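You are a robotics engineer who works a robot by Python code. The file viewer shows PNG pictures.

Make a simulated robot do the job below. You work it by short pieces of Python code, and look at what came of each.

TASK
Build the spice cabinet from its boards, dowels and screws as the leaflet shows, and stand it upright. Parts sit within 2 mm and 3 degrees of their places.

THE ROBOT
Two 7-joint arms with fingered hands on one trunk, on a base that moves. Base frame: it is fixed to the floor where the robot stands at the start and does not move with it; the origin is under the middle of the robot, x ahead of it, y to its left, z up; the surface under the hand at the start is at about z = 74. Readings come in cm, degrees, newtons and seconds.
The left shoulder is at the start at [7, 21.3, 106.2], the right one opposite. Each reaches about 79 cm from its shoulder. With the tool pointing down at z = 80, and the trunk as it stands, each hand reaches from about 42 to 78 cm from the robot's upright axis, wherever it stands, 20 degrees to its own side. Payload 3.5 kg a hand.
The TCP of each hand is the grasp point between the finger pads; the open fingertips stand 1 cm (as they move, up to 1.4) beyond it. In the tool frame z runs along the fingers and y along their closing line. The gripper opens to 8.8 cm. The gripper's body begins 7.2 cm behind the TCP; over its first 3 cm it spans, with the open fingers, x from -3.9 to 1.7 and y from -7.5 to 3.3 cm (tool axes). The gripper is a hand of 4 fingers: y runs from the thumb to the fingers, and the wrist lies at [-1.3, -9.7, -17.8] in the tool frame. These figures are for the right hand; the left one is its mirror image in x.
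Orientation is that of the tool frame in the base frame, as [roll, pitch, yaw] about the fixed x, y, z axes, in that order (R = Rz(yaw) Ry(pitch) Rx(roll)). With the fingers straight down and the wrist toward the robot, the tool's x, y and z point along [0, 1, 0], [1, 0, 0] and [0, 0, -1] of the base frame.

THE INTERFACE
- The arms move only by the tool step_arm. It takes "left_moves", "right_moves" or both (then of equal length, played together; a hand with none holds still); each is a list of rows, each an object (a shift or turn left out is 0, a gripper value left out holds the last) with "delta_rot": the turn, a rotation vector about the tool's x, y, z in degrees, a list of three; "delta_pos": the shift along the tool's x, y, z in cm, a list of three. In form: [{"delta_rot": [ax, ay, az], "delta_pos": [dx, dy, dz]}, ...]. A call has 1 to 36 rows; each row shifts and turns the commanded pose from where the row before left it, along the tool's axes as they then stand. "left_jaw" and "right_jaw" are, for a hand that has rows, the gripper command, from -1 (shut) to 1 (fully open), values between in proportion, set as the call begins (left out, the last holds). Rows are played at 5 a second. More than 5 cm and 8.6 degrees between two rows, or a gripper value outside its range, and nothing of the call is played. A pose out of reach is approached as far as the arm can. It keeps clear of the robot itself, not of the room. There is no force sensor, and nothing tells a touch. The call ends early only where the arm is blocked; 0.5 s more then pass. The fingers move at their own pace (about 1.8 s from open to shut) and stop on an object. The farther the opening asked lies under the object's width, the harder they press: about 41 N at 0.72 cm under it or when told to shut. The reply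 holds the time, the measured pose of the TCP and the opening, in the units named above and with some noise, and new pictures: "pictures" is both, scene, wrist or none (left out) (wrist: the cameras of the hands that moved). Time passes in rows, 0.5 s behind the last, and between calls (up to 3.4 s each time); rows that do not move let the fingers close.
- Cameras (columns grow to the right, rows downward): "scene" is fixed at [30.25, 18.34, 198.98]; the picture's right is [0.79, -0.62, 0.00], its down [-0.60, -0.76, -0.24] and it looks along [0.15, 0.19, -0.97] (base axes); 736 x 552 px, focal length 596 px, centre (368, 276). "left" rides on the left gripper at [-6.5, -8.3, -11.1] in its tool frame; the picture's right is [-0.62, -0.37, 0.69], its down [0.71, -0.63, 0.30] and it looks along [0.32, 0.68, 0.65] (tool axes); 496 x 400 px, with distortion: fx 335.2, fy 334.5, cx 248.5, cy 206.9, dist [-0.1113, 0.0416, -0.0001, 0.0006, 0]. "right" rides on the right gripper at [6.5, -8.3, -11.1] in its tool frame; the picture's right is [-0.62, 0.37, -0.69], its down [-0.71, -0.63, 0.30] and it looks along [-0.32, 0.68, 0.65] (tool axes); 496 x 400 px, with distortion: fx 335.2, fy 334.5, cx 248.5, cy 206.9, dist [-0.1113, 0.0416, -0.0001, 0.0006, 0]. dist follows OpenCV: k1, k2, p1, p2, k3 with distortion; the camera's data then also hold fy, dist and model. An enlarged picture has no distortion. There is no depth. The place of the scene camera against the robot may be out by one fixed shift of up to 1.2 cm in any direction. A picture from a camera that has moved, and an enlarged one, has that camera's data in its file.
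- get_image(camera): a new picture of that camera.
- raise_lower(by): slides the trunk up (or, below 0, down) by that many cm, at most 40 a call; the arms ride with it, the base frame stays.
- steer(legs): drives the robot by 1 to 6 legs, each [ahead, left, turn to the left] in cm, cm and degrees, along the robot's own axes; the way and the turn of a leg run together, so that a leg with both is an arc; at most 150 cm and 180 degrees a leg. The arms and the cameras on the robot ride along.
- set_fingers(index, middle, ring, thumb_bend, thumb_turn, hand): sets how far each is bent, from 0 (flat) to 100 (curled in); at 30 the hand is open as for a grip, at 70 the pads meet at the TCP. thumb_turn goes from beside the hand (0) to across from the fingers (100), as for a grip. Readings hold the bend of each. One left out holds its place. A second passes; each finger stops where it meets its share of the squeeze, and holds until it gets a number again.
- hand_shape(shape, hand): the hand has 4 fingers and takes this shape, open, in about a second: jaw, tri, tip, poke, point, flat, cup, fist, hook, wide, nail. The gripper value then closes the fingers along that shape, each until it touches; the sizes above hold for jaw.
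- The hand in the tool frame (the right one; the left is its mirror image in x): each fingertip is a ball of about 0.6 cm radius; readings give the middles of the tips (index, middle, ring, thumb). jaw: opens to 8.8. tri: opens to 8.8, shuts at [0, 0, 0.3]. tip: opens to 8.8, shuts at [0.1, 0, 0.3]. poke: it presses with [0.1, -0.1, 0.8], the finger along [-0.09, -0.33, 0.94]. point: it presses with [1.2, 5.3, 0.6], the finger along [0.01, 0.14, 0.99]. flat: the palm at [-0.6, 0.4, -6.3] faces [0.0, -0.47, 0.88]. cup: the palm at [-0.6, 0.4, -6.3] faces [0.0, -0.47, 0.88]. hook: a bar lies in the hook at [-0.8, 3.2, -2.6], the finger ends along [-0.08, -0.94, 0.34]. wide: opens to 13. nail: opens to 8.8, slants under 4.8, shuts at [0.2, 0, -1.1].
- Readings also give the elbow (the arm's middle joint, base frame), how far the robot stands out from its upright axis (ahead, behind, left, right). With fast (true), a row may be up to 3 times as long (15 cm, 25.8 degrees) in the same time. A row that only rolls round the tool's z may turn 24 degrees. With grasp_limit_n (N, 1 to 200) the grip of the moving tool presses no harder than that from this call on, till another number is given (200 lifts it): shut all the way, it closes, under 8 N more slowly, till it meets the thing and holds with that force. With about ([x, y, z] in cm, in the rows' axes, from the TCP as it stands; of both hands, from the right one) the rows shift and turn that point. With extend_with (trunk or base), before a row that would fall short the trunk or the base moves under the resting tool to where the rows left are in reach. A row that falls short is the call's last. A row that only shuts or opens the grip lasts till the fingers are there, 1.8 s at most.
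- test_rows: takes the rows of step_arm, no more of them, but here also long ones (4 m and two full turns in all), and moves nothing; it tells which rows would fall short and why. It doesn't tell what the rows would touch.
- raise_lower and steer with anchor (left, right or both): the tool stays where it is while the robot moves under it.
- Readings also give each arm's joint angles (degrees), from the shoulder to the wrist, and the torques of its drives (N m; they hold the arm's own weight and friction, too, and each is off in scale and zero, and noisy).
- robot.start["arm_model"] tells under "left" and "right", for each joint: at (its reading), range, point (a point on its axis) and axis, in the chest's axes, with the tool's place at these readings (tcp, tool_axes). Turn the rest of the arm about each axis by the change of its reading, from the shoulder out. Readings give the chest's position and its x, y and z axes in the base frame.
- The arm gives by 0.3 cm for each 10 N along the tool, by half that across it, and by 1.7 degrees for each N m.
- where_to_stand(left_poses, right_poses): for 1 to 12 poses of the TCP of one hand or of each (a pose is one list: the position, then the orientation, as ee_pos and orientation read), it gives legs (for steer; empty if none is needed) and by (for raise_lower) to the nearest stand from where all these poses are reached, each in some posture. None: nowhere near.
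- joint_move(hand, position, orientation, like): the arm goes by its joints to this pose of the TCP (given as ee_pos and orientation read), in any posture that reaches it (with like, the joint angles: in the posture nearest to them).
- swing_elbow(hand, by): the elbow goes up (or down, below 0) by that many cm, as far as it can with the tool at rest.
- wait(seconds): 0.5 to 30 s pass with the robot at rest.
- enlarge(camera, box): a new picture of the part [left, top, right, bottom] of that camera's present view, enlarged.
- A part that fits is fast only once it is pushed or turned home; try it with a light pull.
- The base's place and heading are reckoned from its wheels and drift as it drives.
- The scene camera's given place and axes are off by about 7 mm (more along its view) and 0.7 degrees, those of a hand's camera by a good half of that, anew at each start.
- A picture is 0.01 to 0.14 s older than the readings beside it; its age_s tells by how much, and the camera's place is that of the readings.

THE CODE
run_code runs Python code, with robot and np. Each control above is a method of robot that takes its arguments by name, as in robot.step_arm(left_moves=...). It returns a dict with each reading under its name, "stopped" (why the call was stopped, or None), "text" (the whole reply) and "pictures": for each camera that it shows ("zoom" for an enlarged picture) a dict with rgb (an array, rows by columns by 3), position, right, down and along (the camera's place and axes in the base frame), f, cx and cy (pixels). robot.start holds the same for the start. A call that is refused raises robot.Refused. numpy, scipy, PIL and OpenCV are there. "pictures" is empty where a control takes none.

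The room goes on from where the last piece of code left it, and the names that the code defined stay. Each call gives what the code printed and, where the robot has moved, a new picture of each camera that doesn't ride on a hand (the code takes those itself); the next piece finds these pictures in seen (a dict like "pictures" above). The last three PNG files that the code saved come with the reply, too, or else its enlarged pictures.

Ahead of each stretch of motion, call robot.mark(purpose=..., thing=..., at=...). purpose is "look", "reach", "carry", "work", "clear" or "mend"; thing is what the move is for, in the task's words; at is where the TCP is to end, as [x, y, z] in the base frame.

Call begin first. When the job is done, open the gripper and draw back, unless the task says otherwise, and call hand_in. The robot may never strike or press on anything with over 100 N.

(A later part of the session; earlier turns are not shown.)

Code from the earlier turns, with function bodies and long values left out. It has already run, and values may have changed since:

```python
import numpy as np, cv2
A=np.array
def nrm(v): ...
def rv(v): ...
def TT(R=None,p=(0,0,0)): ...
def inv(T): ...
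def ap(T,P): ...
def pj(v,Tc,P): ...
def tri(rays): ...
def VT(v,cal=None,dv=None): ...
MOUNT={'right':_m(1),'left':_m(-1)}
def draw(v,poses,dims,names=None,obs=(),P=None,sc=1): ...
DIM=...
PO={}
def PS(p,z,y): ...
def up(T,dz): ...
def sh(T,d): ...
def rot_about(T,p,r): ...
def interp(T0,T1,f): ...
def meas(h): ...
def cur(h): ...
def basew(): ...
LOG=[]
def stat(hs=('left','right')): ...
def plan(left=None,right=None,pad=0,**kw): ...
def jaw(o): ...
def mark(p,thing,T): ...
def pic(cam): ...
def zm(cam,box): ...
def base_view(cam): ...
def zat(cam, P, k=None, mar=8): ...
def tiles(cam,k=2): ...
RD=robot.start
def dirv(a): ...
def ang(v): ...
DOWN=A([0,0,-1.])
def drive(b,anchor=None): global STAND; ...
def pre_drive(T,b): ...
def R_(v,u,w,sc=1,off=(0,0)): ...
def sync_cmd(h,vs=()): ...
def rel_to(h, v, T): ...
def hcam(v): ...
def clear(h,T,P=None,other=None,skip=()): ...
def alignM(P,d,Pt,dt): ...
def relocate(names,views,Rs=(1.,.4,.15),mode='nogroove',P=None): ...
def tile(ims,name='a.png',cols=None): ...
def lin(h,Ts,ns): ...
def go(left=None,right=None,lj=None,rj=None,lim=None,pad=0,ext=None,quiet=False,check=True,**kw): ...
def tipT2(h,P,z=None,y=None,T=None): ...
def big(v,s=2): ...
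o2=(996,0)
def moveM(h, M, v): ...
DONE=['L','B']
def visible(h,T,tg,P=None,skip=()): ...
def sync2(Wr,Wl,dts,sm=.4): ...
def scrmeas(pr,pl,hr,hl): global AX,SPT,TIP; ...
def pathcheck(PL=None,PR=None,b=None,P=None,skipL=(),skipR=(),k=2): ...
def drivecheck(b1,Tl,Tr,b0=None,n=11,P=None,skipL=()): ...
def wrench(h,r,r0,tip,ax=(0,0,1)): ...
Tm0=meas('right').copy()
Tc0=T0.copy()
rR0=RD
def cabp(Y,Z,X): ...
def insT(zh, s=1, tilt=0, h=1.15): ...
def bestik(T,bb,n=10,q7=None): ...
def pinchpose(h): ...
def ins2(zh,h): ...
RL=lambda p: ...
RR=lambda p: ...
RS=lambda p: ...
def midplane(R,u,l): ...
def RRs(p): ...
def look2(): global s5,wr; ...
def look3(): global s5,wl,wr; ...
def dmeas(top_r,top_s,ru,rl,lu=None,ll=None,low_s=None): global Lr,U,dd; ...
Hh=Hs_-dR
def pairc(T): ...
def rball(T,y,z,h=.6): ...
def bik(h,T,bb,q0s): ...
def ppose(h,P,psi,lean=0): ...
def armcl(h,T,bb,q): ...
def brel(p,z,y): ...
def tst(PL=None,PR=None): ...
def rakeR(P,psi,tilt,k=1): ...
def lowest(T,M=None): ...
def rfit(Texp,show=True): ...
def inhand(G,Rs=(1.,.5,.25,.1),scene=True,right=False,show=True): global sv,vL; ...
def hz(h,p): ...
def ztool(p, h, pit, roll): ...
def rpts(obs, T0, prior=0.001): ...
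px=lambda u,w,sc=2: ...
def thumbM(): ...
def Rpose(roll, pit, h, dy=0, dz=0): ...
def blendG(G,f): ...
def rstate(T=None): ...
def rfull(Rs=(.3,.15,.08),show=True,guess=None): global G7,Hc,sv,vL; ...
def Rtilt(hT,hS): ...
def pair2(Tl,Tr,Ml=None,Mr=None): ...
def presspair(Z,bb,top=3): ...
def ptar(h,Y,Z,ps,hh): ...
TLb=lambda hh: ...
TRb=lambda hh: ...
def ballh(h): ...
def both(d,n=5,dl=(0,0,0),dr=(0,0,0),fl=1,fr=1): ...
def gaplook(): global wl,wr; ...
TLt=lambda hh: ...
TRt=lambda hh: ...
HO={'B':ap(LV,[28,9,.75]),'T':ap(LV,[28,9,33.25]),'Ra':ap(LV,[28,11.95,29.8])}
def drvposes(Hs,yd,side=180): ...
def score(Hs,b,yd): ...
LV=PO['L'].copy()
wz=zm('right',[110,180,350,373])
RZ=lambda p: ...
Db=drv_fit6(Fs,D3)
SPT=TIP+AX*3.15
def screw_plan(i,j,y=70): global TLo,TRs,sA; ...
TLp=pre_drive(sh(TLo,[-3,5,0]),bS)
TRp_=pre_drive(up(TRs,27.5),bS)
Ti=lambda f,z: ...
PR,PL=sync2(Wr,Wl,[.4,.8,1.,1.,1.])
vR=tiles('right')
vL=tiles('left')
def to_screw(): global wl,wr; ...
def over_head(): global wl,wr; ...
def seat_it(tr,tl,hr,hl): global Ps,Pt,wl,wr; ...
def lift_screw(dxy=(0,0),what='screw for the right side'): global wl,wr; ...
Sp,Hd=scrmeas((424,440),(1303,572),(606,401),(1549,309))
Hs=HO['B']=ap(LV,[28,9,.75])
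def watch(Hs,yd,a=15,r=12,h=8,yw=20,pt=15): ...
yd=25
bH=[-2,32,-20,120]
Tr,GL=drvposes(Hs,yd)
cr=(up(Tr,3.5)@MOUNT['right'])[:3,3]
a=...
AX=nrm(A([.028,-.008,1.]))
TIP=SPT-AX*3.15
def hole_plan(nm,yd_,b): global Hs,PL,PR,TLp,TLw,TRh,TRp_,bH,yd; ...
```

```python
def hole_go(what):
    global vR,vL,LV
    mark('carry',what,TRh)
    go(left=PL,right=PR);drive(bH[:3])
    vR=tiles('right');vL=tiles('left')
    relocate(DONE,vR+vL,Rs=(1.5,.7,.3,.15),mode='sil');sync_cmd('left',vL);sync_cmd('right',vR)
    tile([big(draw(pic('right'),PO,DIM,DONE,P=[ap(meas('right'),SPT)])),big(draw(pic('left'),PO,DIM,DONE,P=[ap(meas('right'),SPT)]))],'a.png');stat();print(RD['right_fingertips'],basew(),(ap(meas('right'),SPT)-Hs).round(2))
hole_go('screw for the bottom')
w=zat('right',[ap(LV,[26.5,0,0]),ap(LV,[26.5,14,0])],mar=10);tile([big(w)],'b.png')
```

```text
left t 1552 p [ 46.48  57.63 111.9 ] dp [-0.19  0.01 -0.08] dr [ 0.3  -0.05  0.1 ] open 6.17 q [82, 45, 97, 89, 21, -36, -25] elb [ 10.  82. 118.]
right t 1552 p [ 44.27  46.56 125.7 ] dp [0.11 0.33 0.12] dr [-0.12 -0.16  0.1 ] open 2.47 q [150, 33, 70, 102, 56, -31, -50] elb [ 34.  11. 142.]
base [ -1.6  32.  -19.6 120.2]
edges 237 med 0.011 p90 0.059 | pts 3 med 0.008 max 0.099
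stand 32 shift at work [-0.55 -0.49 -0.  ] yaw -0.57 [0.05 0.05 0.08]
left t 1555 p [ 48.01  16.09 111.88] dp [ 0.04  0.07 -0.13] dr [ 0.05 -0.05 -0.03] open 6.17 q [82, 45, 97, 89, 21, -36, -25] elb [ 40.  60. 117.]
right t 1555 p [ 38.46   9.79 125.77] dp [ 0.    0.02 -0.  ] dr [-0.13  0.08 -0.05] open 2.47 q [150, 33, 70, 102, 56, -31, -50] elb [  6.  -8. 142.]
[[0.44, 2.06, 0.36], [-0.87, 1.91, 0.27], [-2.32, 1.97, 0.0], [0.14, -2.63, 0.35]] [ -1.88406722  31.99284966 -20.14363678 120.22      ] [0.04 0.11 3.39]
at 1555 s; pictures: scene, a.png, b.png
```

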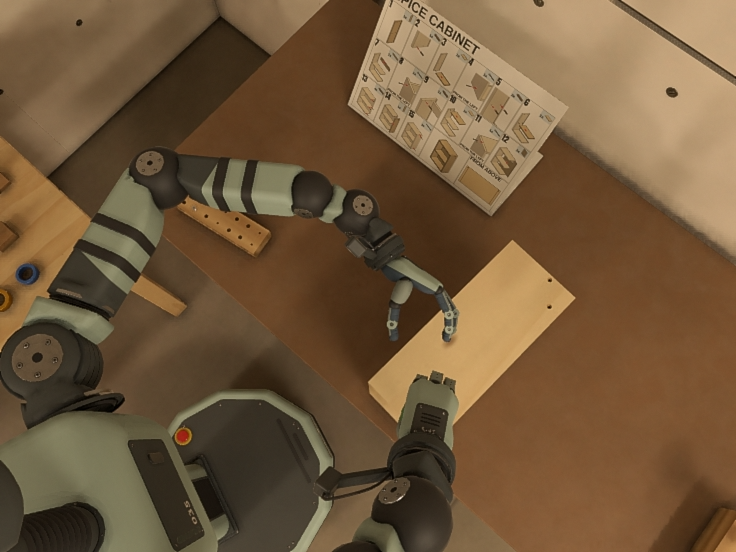

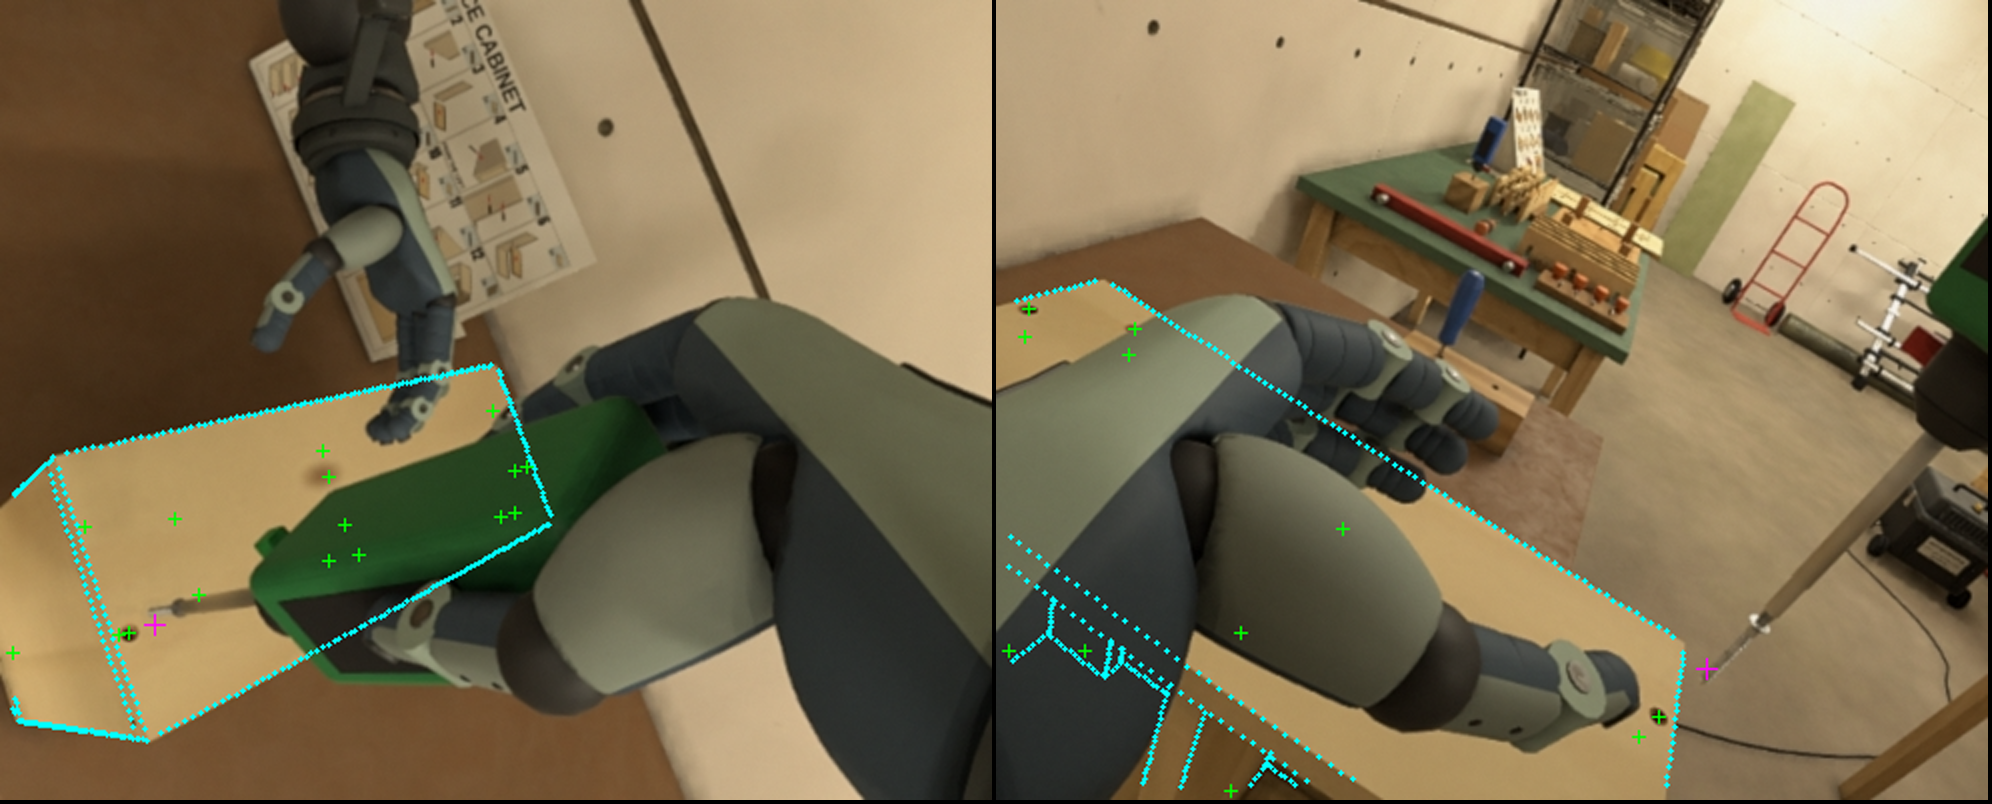

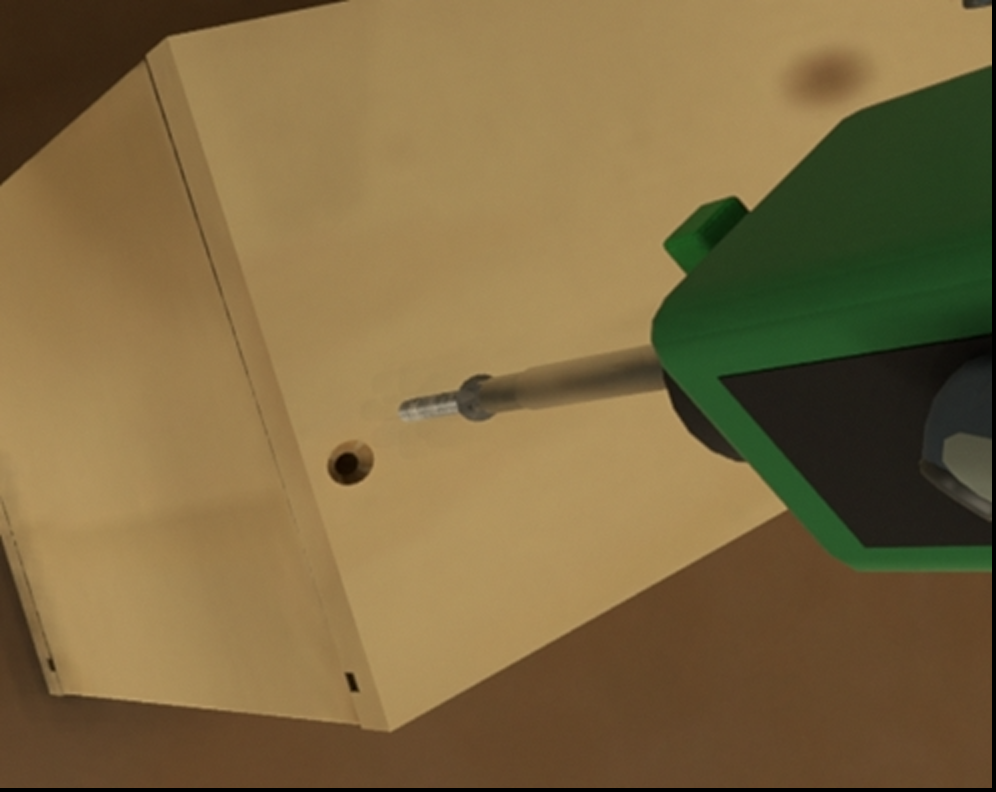

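```python
w=zat('right',ap(LV,[26.5,1.5,0]),k=6);w2=zat('right',ap(LV,[26.5,10.5,0]),k=6)
tile([big(w),big(w2)],'a.png')
for v in(w,w2):
    print((pj(v,VT(v),ap(LV,[[26.5,.5,0],[26.4,.5,0],[26.5,.5,-.1],[28,.5,0]]))*2).round(1).tolist())
wl=zat('left',[Hs,ap(meas('right'),TIP)],k=5);wr=zat('right',[Hs,ap(meas('right'),TIP)],k=6);tile([big(wr),big(wl)],'b.png')
```

```text
[[307.8, 285.5], [304.7, 288.1], [294.6, 288.4], [355.8, 245.1]]
[[160.2, -690.6], [157.2, -688.1], [147.2, -687.8], [207.6, -730.5]]
at 1555 s; pictures: a.png, b.png
```

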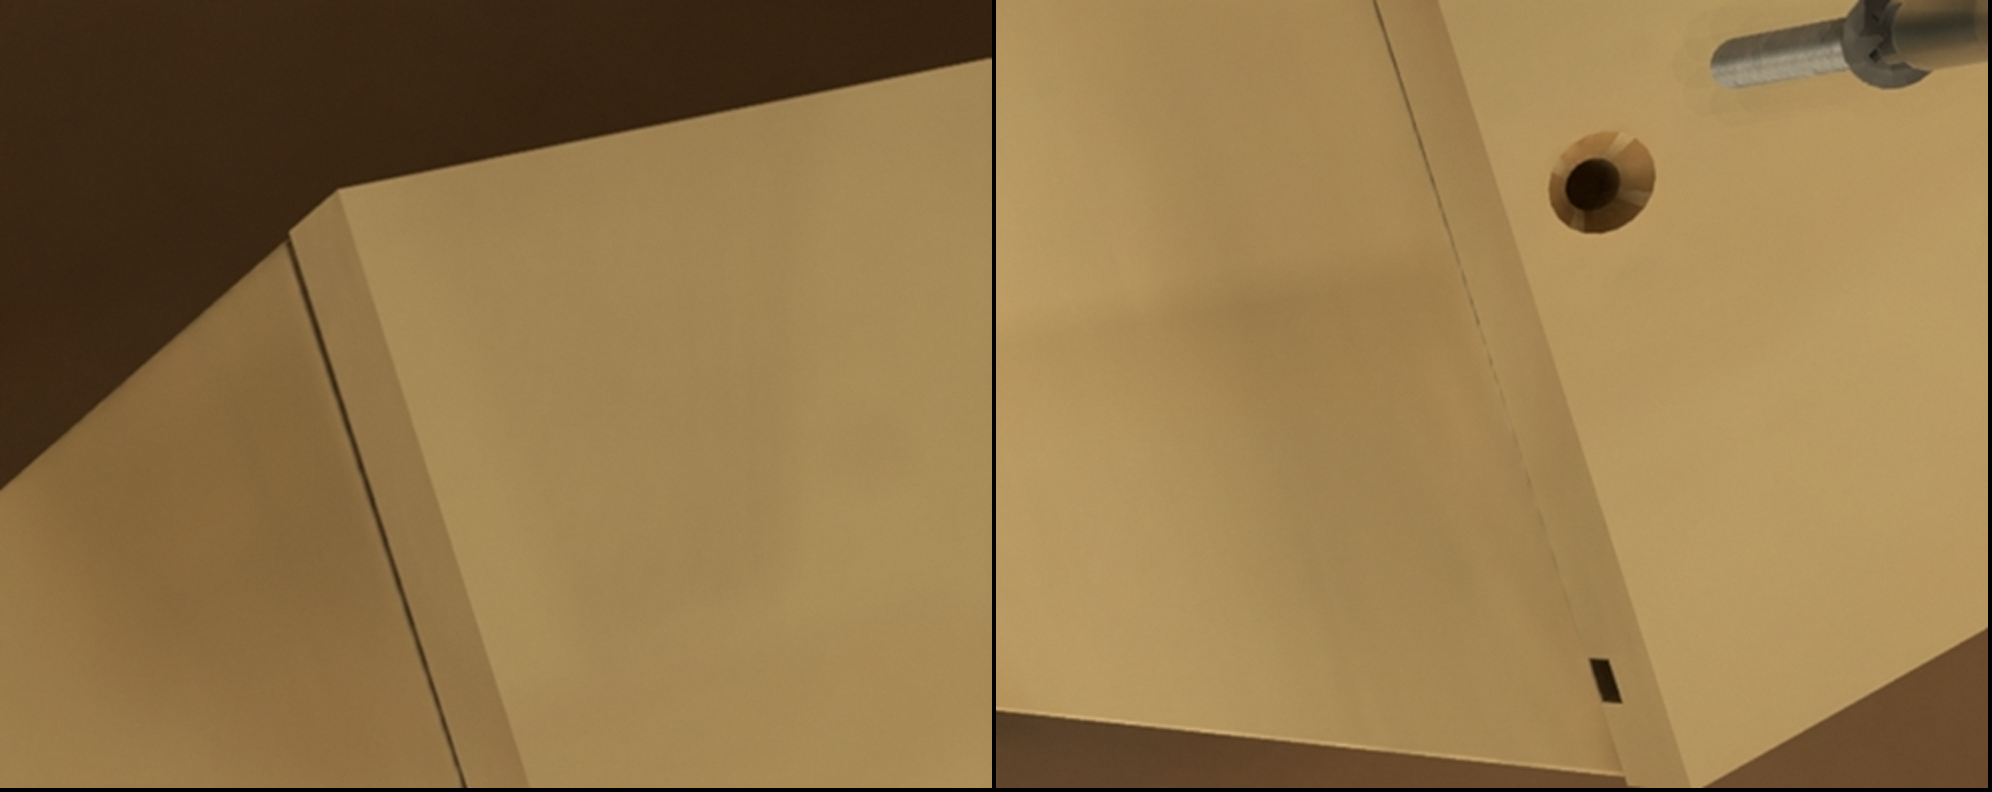

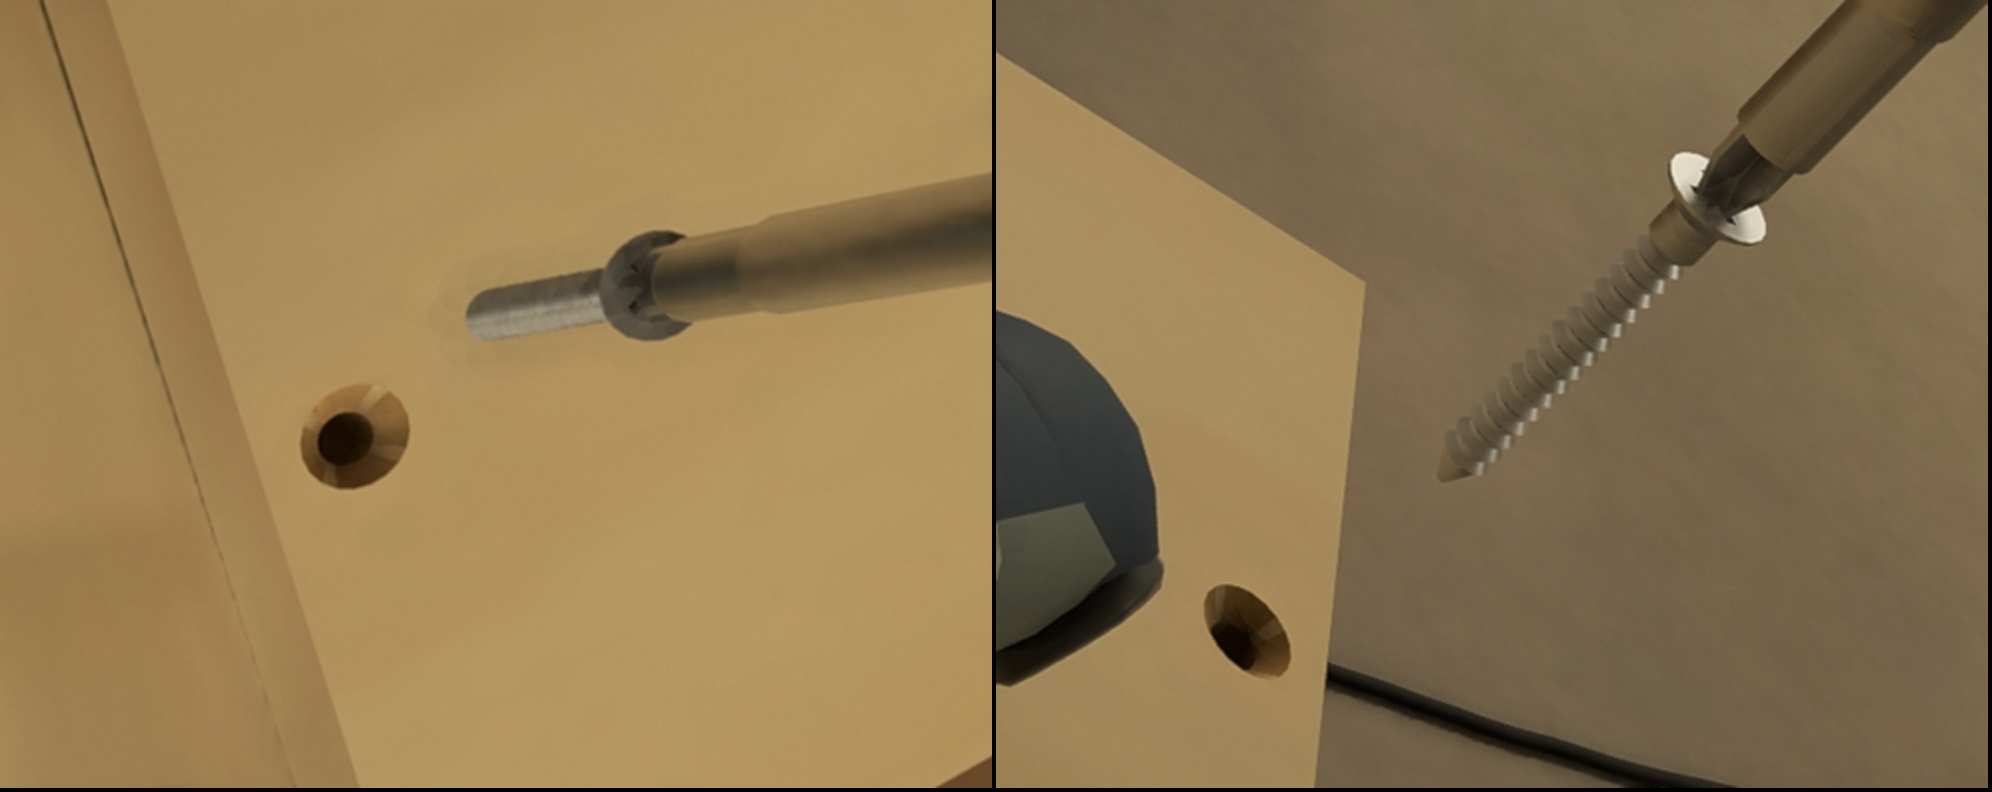

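```python
def over_hole(pr,pl,hr,hl,Hr,Hl,h=.3):
    global AX,TIP,wr,wl,Hh,Sp,Hd
    Sp,Hd=scrmeas(pr,pl,hr,hl);Hh,e=tri([R_(wr,*Hr,2),R_(wl,*Hl,2,o2)]);print(Hh.round(2),e,(Hh-Sp).round(2),RD['right_fingertips'])
    AX=hcam(wr)[:3,:3].T@nrm(Sp-Hd);TIP=SPT-AX*3.15
    T1=moveM('right',alignM(Sp,nrm(Sp-Hd),Hh+[0,0,h],DOWN),wr)
    go(right=lin('right',[up(T1,.9),T1],[3,3]),left=lin('left',[up(cur('left'),-1.5)],[6]),pad=1,quiet=True)
    hole_pics()
def hole_pics():
    global wr,wl
    wr=zat('right',[Hs,Hs+[0,0,3]],k=6);wl=zat('left',[Hs,Hs+[0,0,3.5]],k=5)
    tile([big(wr),big(wl)],'a.png')
over_hole((473,318),(1442,479),(655,285),(1717,198),(355,436),(1247,631))
```

```text
SPT [ 0.49 -0.13 20.6 ] len 3.51 ax [0.048 0.004 0.999] dir [ 0.005  0.022 -1.   ] [0.004 0.004 0.001 0.001]
[ 38.41   8.88 101.98] [0.005980381793723226, 0.0059803817937317235] [-0.13 -0.71 -3.11] [[0.44, 2.06, 0.36], [-0.87, 1.91, 0.27], [-2.32, 1.97, 0.0], [0.14, -2.63, 0.35]]
at 1557 s; pictures: scene, a.png
```

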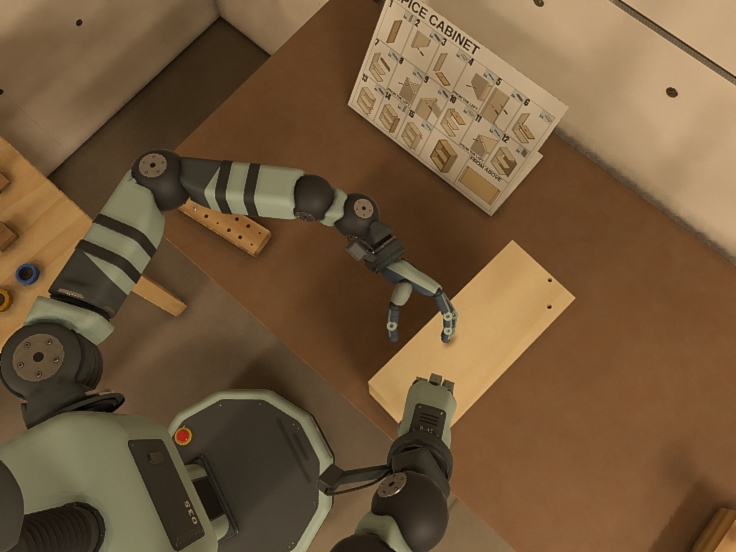

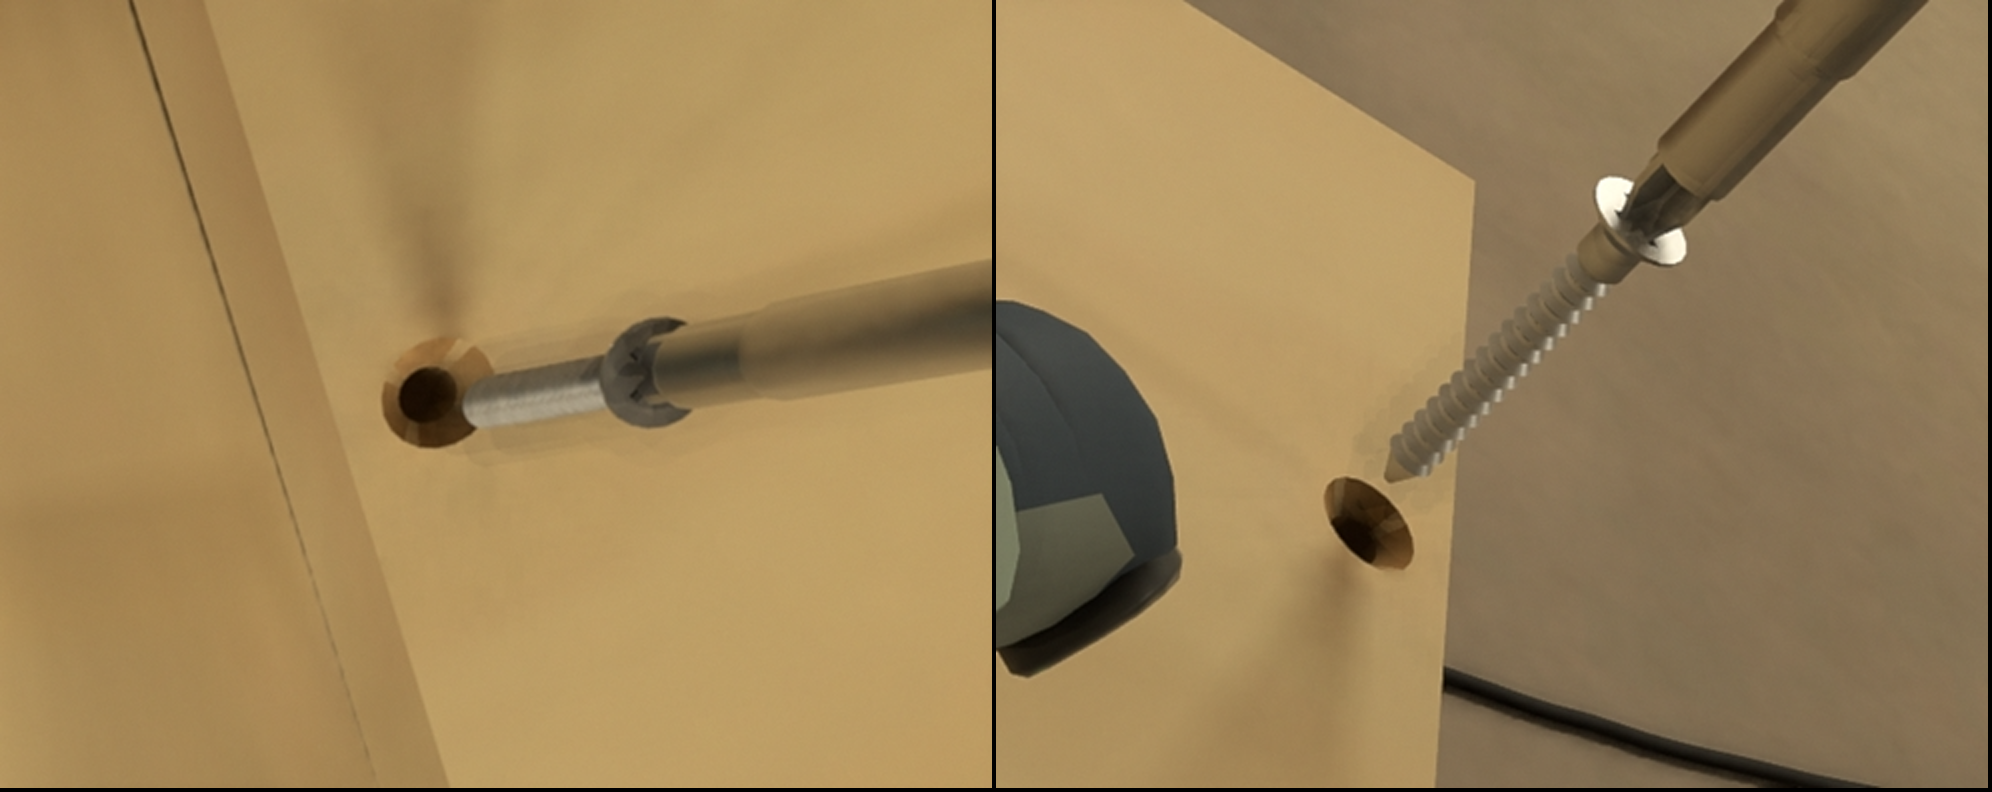

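```python
def into_hole(pr,pl,hr,hl,Hr,Hl,dep=.6):
    global Sp,Hd,Hh,rR0,Tm0,Tc0
    Sp,Hd=scrmeas(pr,pl,hr,hl);Hh,e=tri([R_(wr,*Hr,2),R_(wl,*Hl,2,o2)]);dd=Hh-Sp;print(dd.round(2))
    T0=cur('right');T1=sh(T0,[dd[0]*.9,dd[1]*.9,dd[2]+.15]);rR0=RD
    go(right=lin('right',[sh(T0,[dd[0]*.9,dd[1]*.9,-.05]),T1,up(T1,-dep)],[2,1,2]),pad=1,quiet=True);print(wrench('right',RD,rR0,TIP)[:2])
    hole_pics()
into_hole((470,406),(1389,479),(655,372),(1641,221),(438,392),(1369,524))
```

```text
SPT [ 0.4  -0.23 20.7 ] len 3.54 ax [ 0.048 -0.001  0.999] dir [-0.006 -0.006 -1.   ] [0.022 0.022 0.025 0.025]
[-0.05  0.17 -0.38]
(array([-0.6,  0.2, -6.3]), np.float64(0.0))
at 1558 s; pictures: scene, a.png
```

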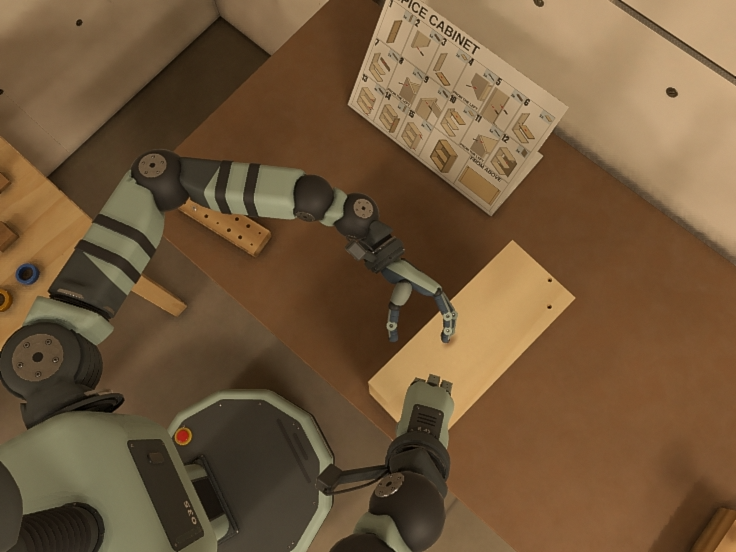

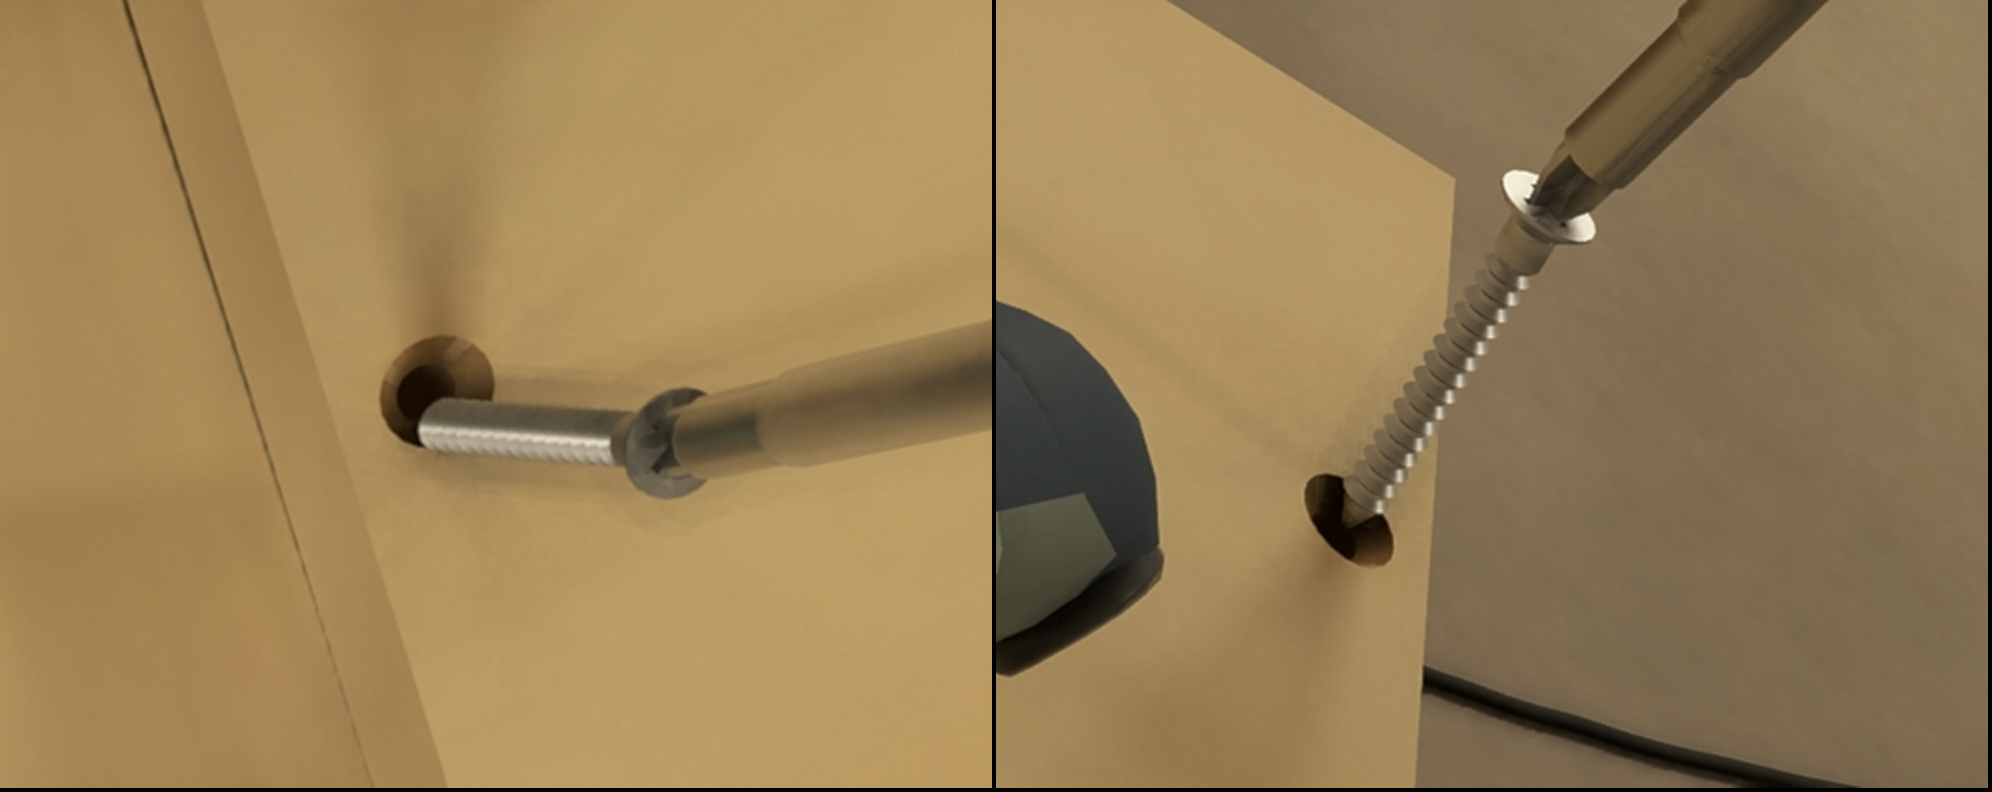

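```python
SPT0,AX0,TIP0=SPT.copy(),AX.copy(),TIP.copy()
Sp,Hd=scrmeas((425,424),(1348,524),(677,443),(1549,207));Hh,e=tri([R_(wr,437,390,2),R_(wl,1349,520,2,o2)]);print('point-hole',(Sp-Hh).round(2),'head-hole',(Hd-Hh).round(2))
H=hcam(wr);print('head in hand',ap(inv(H),Hd).round(2),'was',(SPT0-AX0*3.5).round(2),RD['right_fingertips']);stat('right')
for k in LOG[-4:]: print(k['right_ee_pos'],k['right_orientation'],k['right_fingertips'])
SPT=SPT0.copy()
tile([big(zm('right',[110,180,350,373]))],'a.png')
```

```text
SPT [ 0.35 -0.39 20.41] len 3.50 ax [ 0.235 -0.012  0.972] dir [-0.092  0.158 -0.983] [0.012 0.012 0.    0.   ]
point-hole [-0.11 -0.21 -0.21] head-hole [ 0.21 -0.76  3.23]
head in hand [-0.47 -0.34 17.01] was [ 0.23 -0.25 17.2 ] [[0.44, 2.06, 0.36], [-0.89, 2.11, 0.41], [-2.33, 2.1, -0.03], [-0.26, -2.64, 0.18]]
right t 1558 p [ 38.45   9.7  122.32] dp [0.07 0.04 0.19] dr [-0.32 -0.19  0.02] open 2.44 q [148, 34, 68, 108, 54, -26, -49] elb [  6.  -9. 142.]
[36.32, 51.53, 125.7] [179.6, 1.8, 168.1] [[0.8, 1.97, 0.31], [-1.02, 2.14, 0.38], [-2.33, 2.31, -0.07], [-0.15, -2.76, 0.15]]
[35.93, 14.8, 125.77] [179.7, 1.9, 123.4] [[0.44, 2.06, 0.36], [-0.87, 1.91, 0.27], [-2.32, 1.97, 0.0], [0.14, -2.63, 0.35]]
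[36.07, 14.61, 122.97] [-179.7, 3.0, 123.5] [[0.44, 2.06, 0.36], [-0.89, 2.11, 0.41], [-2.33, 2.1, -0.03], [-0.11, -2.73, 0.17]]
[35.93, 14.71, 122.32] [-179.7, 3.2, 123.5] [[0.44, 2.06, 0.36], [-0.89, 2.11, 0.41], [-2.33, 2.1, -0.03], [-0.26, -2.64, 0.18]]
at 1558 s; pictures: a.png
```

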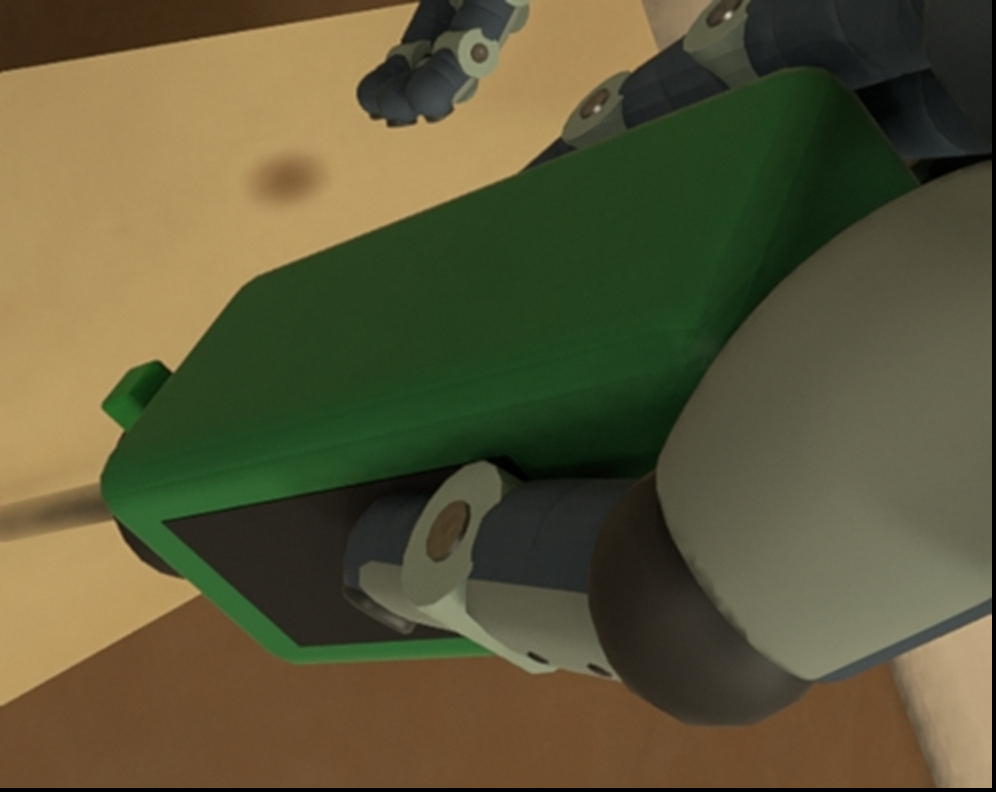

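```python
T0=cur('right');mark('mend','screw for the bottom (straighten it)',sh(T0,[-.15,.62,.1]))
go(right=lin('right',[sh(T0,[-.04,.2,.2]),sh(T0,[-.15,.62,.12])],[2,3]),pad=1,quiet=True);print(wrench('right',RD,rR0,TIP)[:2],RD['right_fingertips'])
hole_pics()
```

```text
(array([-0.3, -0. ,  0.7]), np.float64(0.02)) [[0.44, 2.06, 0.36], [-0.86, 2.05, 0.24], [-2.39, 2.11, 0.04], [-0.11, -2.64, 0.15]]
at 1560 s; pictures: scene, a.png
```

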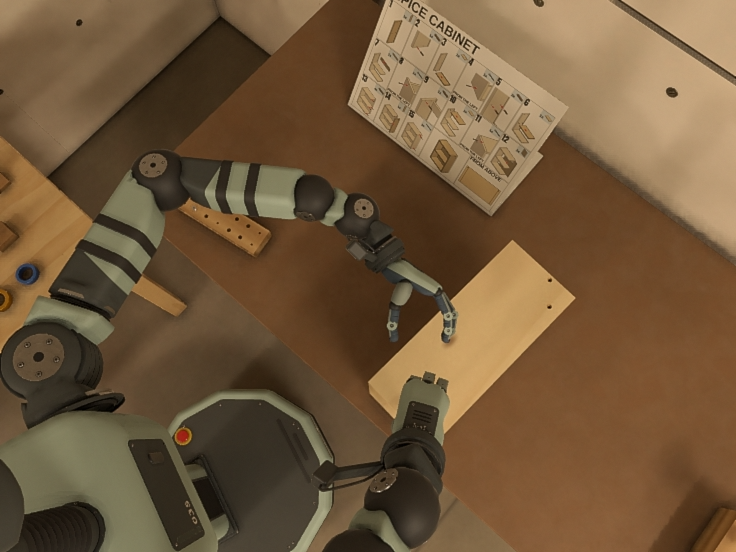

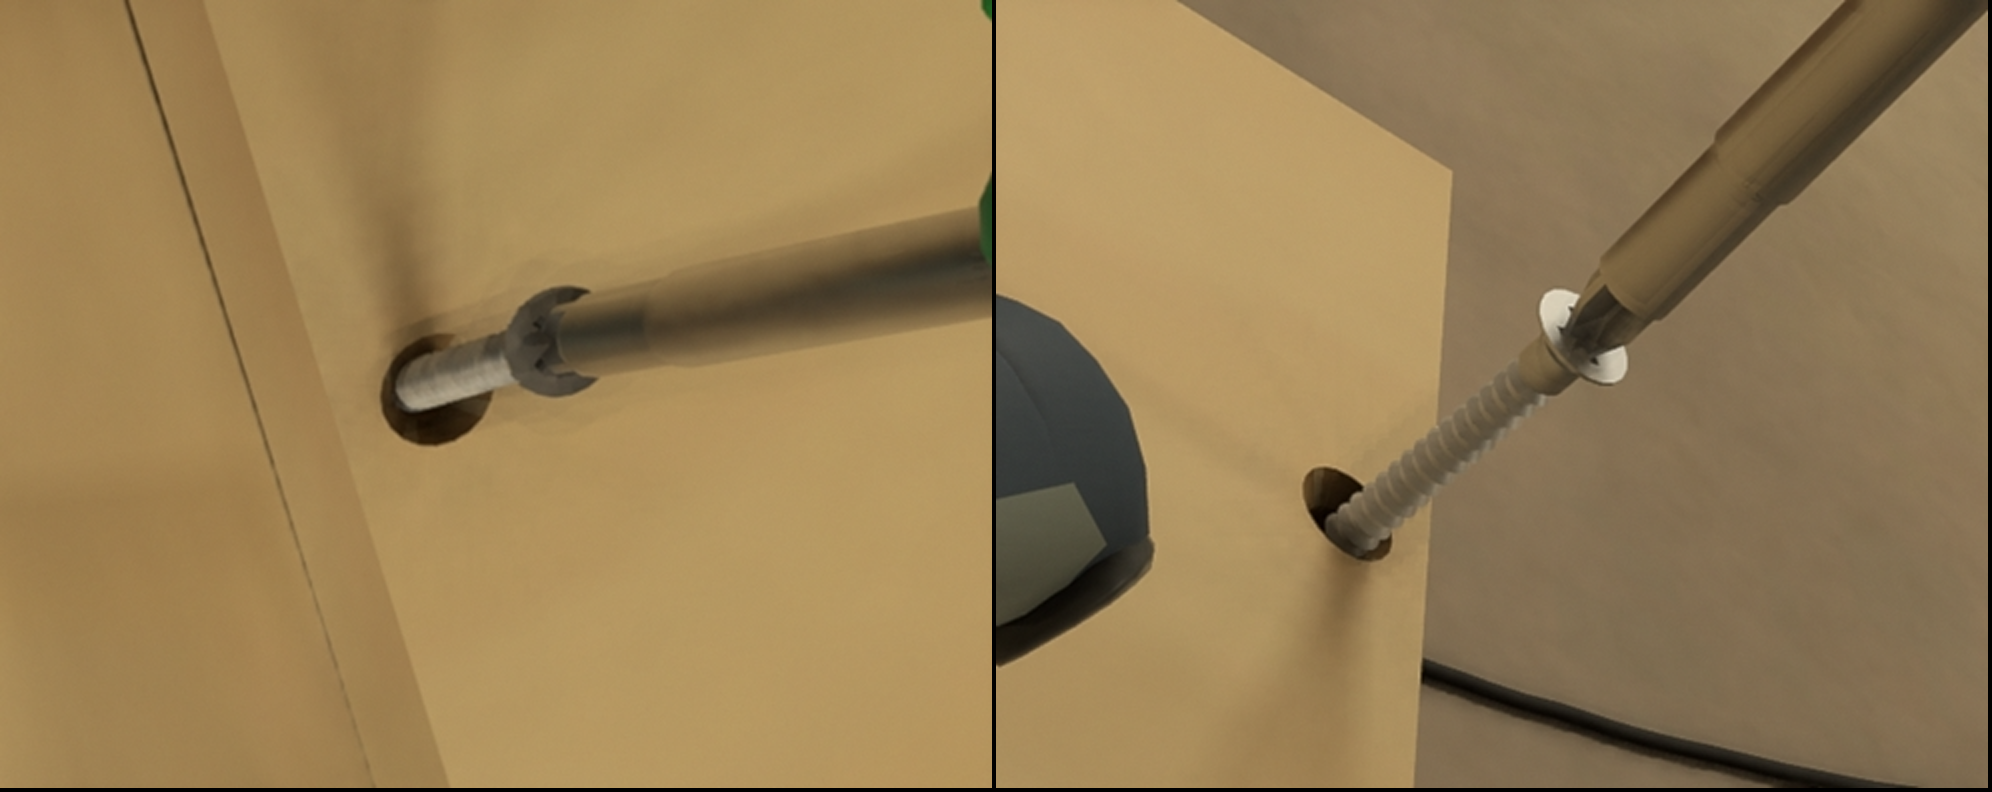

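```python
def head_off(hr,hl,Hr,Hl):
    global Hd,Hh
    Hd,e=tri([R_(wr,*hr,2),R_(wl,*hl,2,o2)]);Hh,e2=tri([R_(wr,*Hr,2),R_(wl,*Hl,2,o2)]);dd=Hh-Hd;print('hole-head',dd.round(2),'head in hand',ap(inv(hcam(wr)),Hd).round(2));return dd
def let_down(hr,hl,Hr,Hl,to=1.8,what='screw into the bottom'):
    global Tm0,Tc0,rR0,hd0
    dd=head_off(hr,hl,Hr,Hl);hd0=-dd[2]
    T0=cur('right');Tm0=meas('right').copy();Tc0=T0.copy();rR0=RD
    mark('work',what,up(T0,dd[2]))
    go(right=lin('right',[sh(T0,[dd[0]*.85,dd[1]*.85,-.1]),sh(T0,[dd[0]*.85,dd[1]*.85,dd[2]+to])],[2,5]),pad=1,quiet=True)
    dl3()
def dl3():
    print('t',RD['time_s'],'F right',wrench('right',RD,rR0,TIP)[:2],'head est %.2f cmd %.2f'%(hd0-(Tm0[2,3]-meas('right')[2,3]),hd0-(Tc0[2,3]-cur('right')[2,3])),A(RD['right_fingertips'])[:,:2].tolist())
    hole_pics()
let_down((560,341),(1583,337),(437,389),(1347,514))
```

```text
hole-head [ 0.17 -0.29 -3.  ] head in hand [ 0.1  -0.3  17.23]
t 1561.6 F right (array([-0.1, -0.2, -0. ]), np.float64(-0.03)) head est 1.85 cmd 1.80 [[0.44, 2.06], [-0.86, 2.05], [-2.43, 1.91], [0.03, -2.63]]
at 1562 s; pictures: scene, a.png
```

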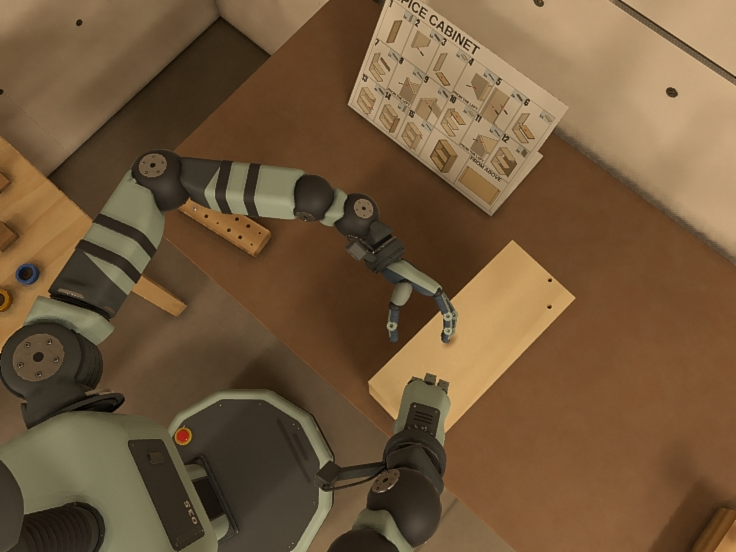

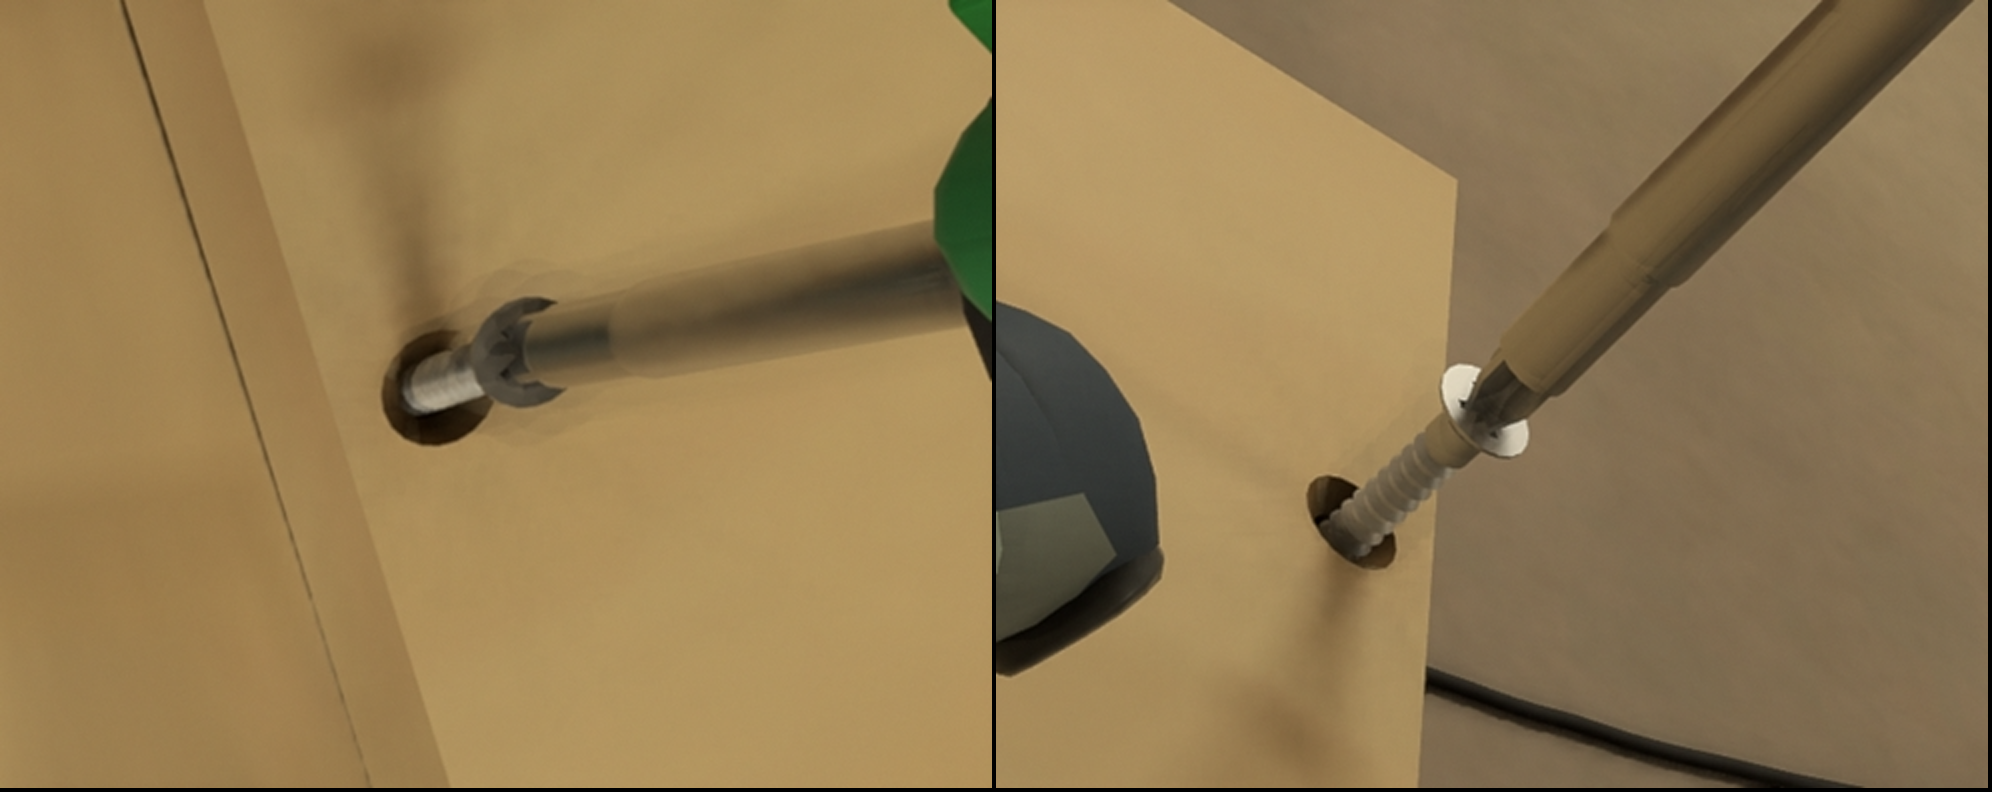

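```python
def steady_in(hr,hl,Hr,Hl,dyaw=-2):
    global Db,GL,wz,a,ddh
    ddh=head_off(hr,hl,Hr,Hl);H=hcam(wr);top=ap(H,[-.45,-.3,-4.9]);zz=nrm(Hd-top);y_=ang(H[:3,1])+dyaw
    Db=PS(Hd+zz*.3-zz*22.1,zz,dirv(y_-90));print('tilt',zz.round(3))
    GL=PS(ap(Db,[0,0,7.2]),dirv(y_-180),dirv(y_-90))@TT(None,[0,0,-.5]);GLc=rel_to('left',wl,GL)
    PL=A(plan(left=[GLc@TT(None,[1,0,-7]),(GLc@TT(None,[0,0,-4]),10),(GLc,7)])['left']);pathcheck(PL,k=2)
    mark('work','steady the powered screwdriver against the torque',GL)
    go(left=PL,lj=jaw(6.4),quiet=True)
    wz=zm('right',[110,180,350,373]);a=pic('left');print(ap(inv(Db)@hcam(a),RD['left_fingertips']).round(2))
    tile([big(draw(wz,{'drv':Db},DIM,['drv'])),big(draw(a,{'drv':Db},DIM,['drv']))],'a.png')
steady_in((527,352),(1485,411),(438,388),(1351,522))
```

```text
hole-head [ 0.03 -0.18 -1.87] head in hand [ 0.11 -0.23 17.19]
tilt [ 0.007 -0.025 -1.   ]
margin L [56, 61, 55, 54, 54, 53]
margin R [23, 23, 23, 23, 23, 23]
world L [6, 9, 11, 12, 11, 11]
world R [0, 0, 0, 0, 0, 0]
pair [9, 6, 3, 0, -1, -1]
[[ 0.05  3.8   6.7 ]
 [-0.01  3.94  8.24]
 [ 0.44  3.96  9.54]
 [ 0.14 -3.68  7.08]]
at 1564 s; pictures: scene, a.png
```

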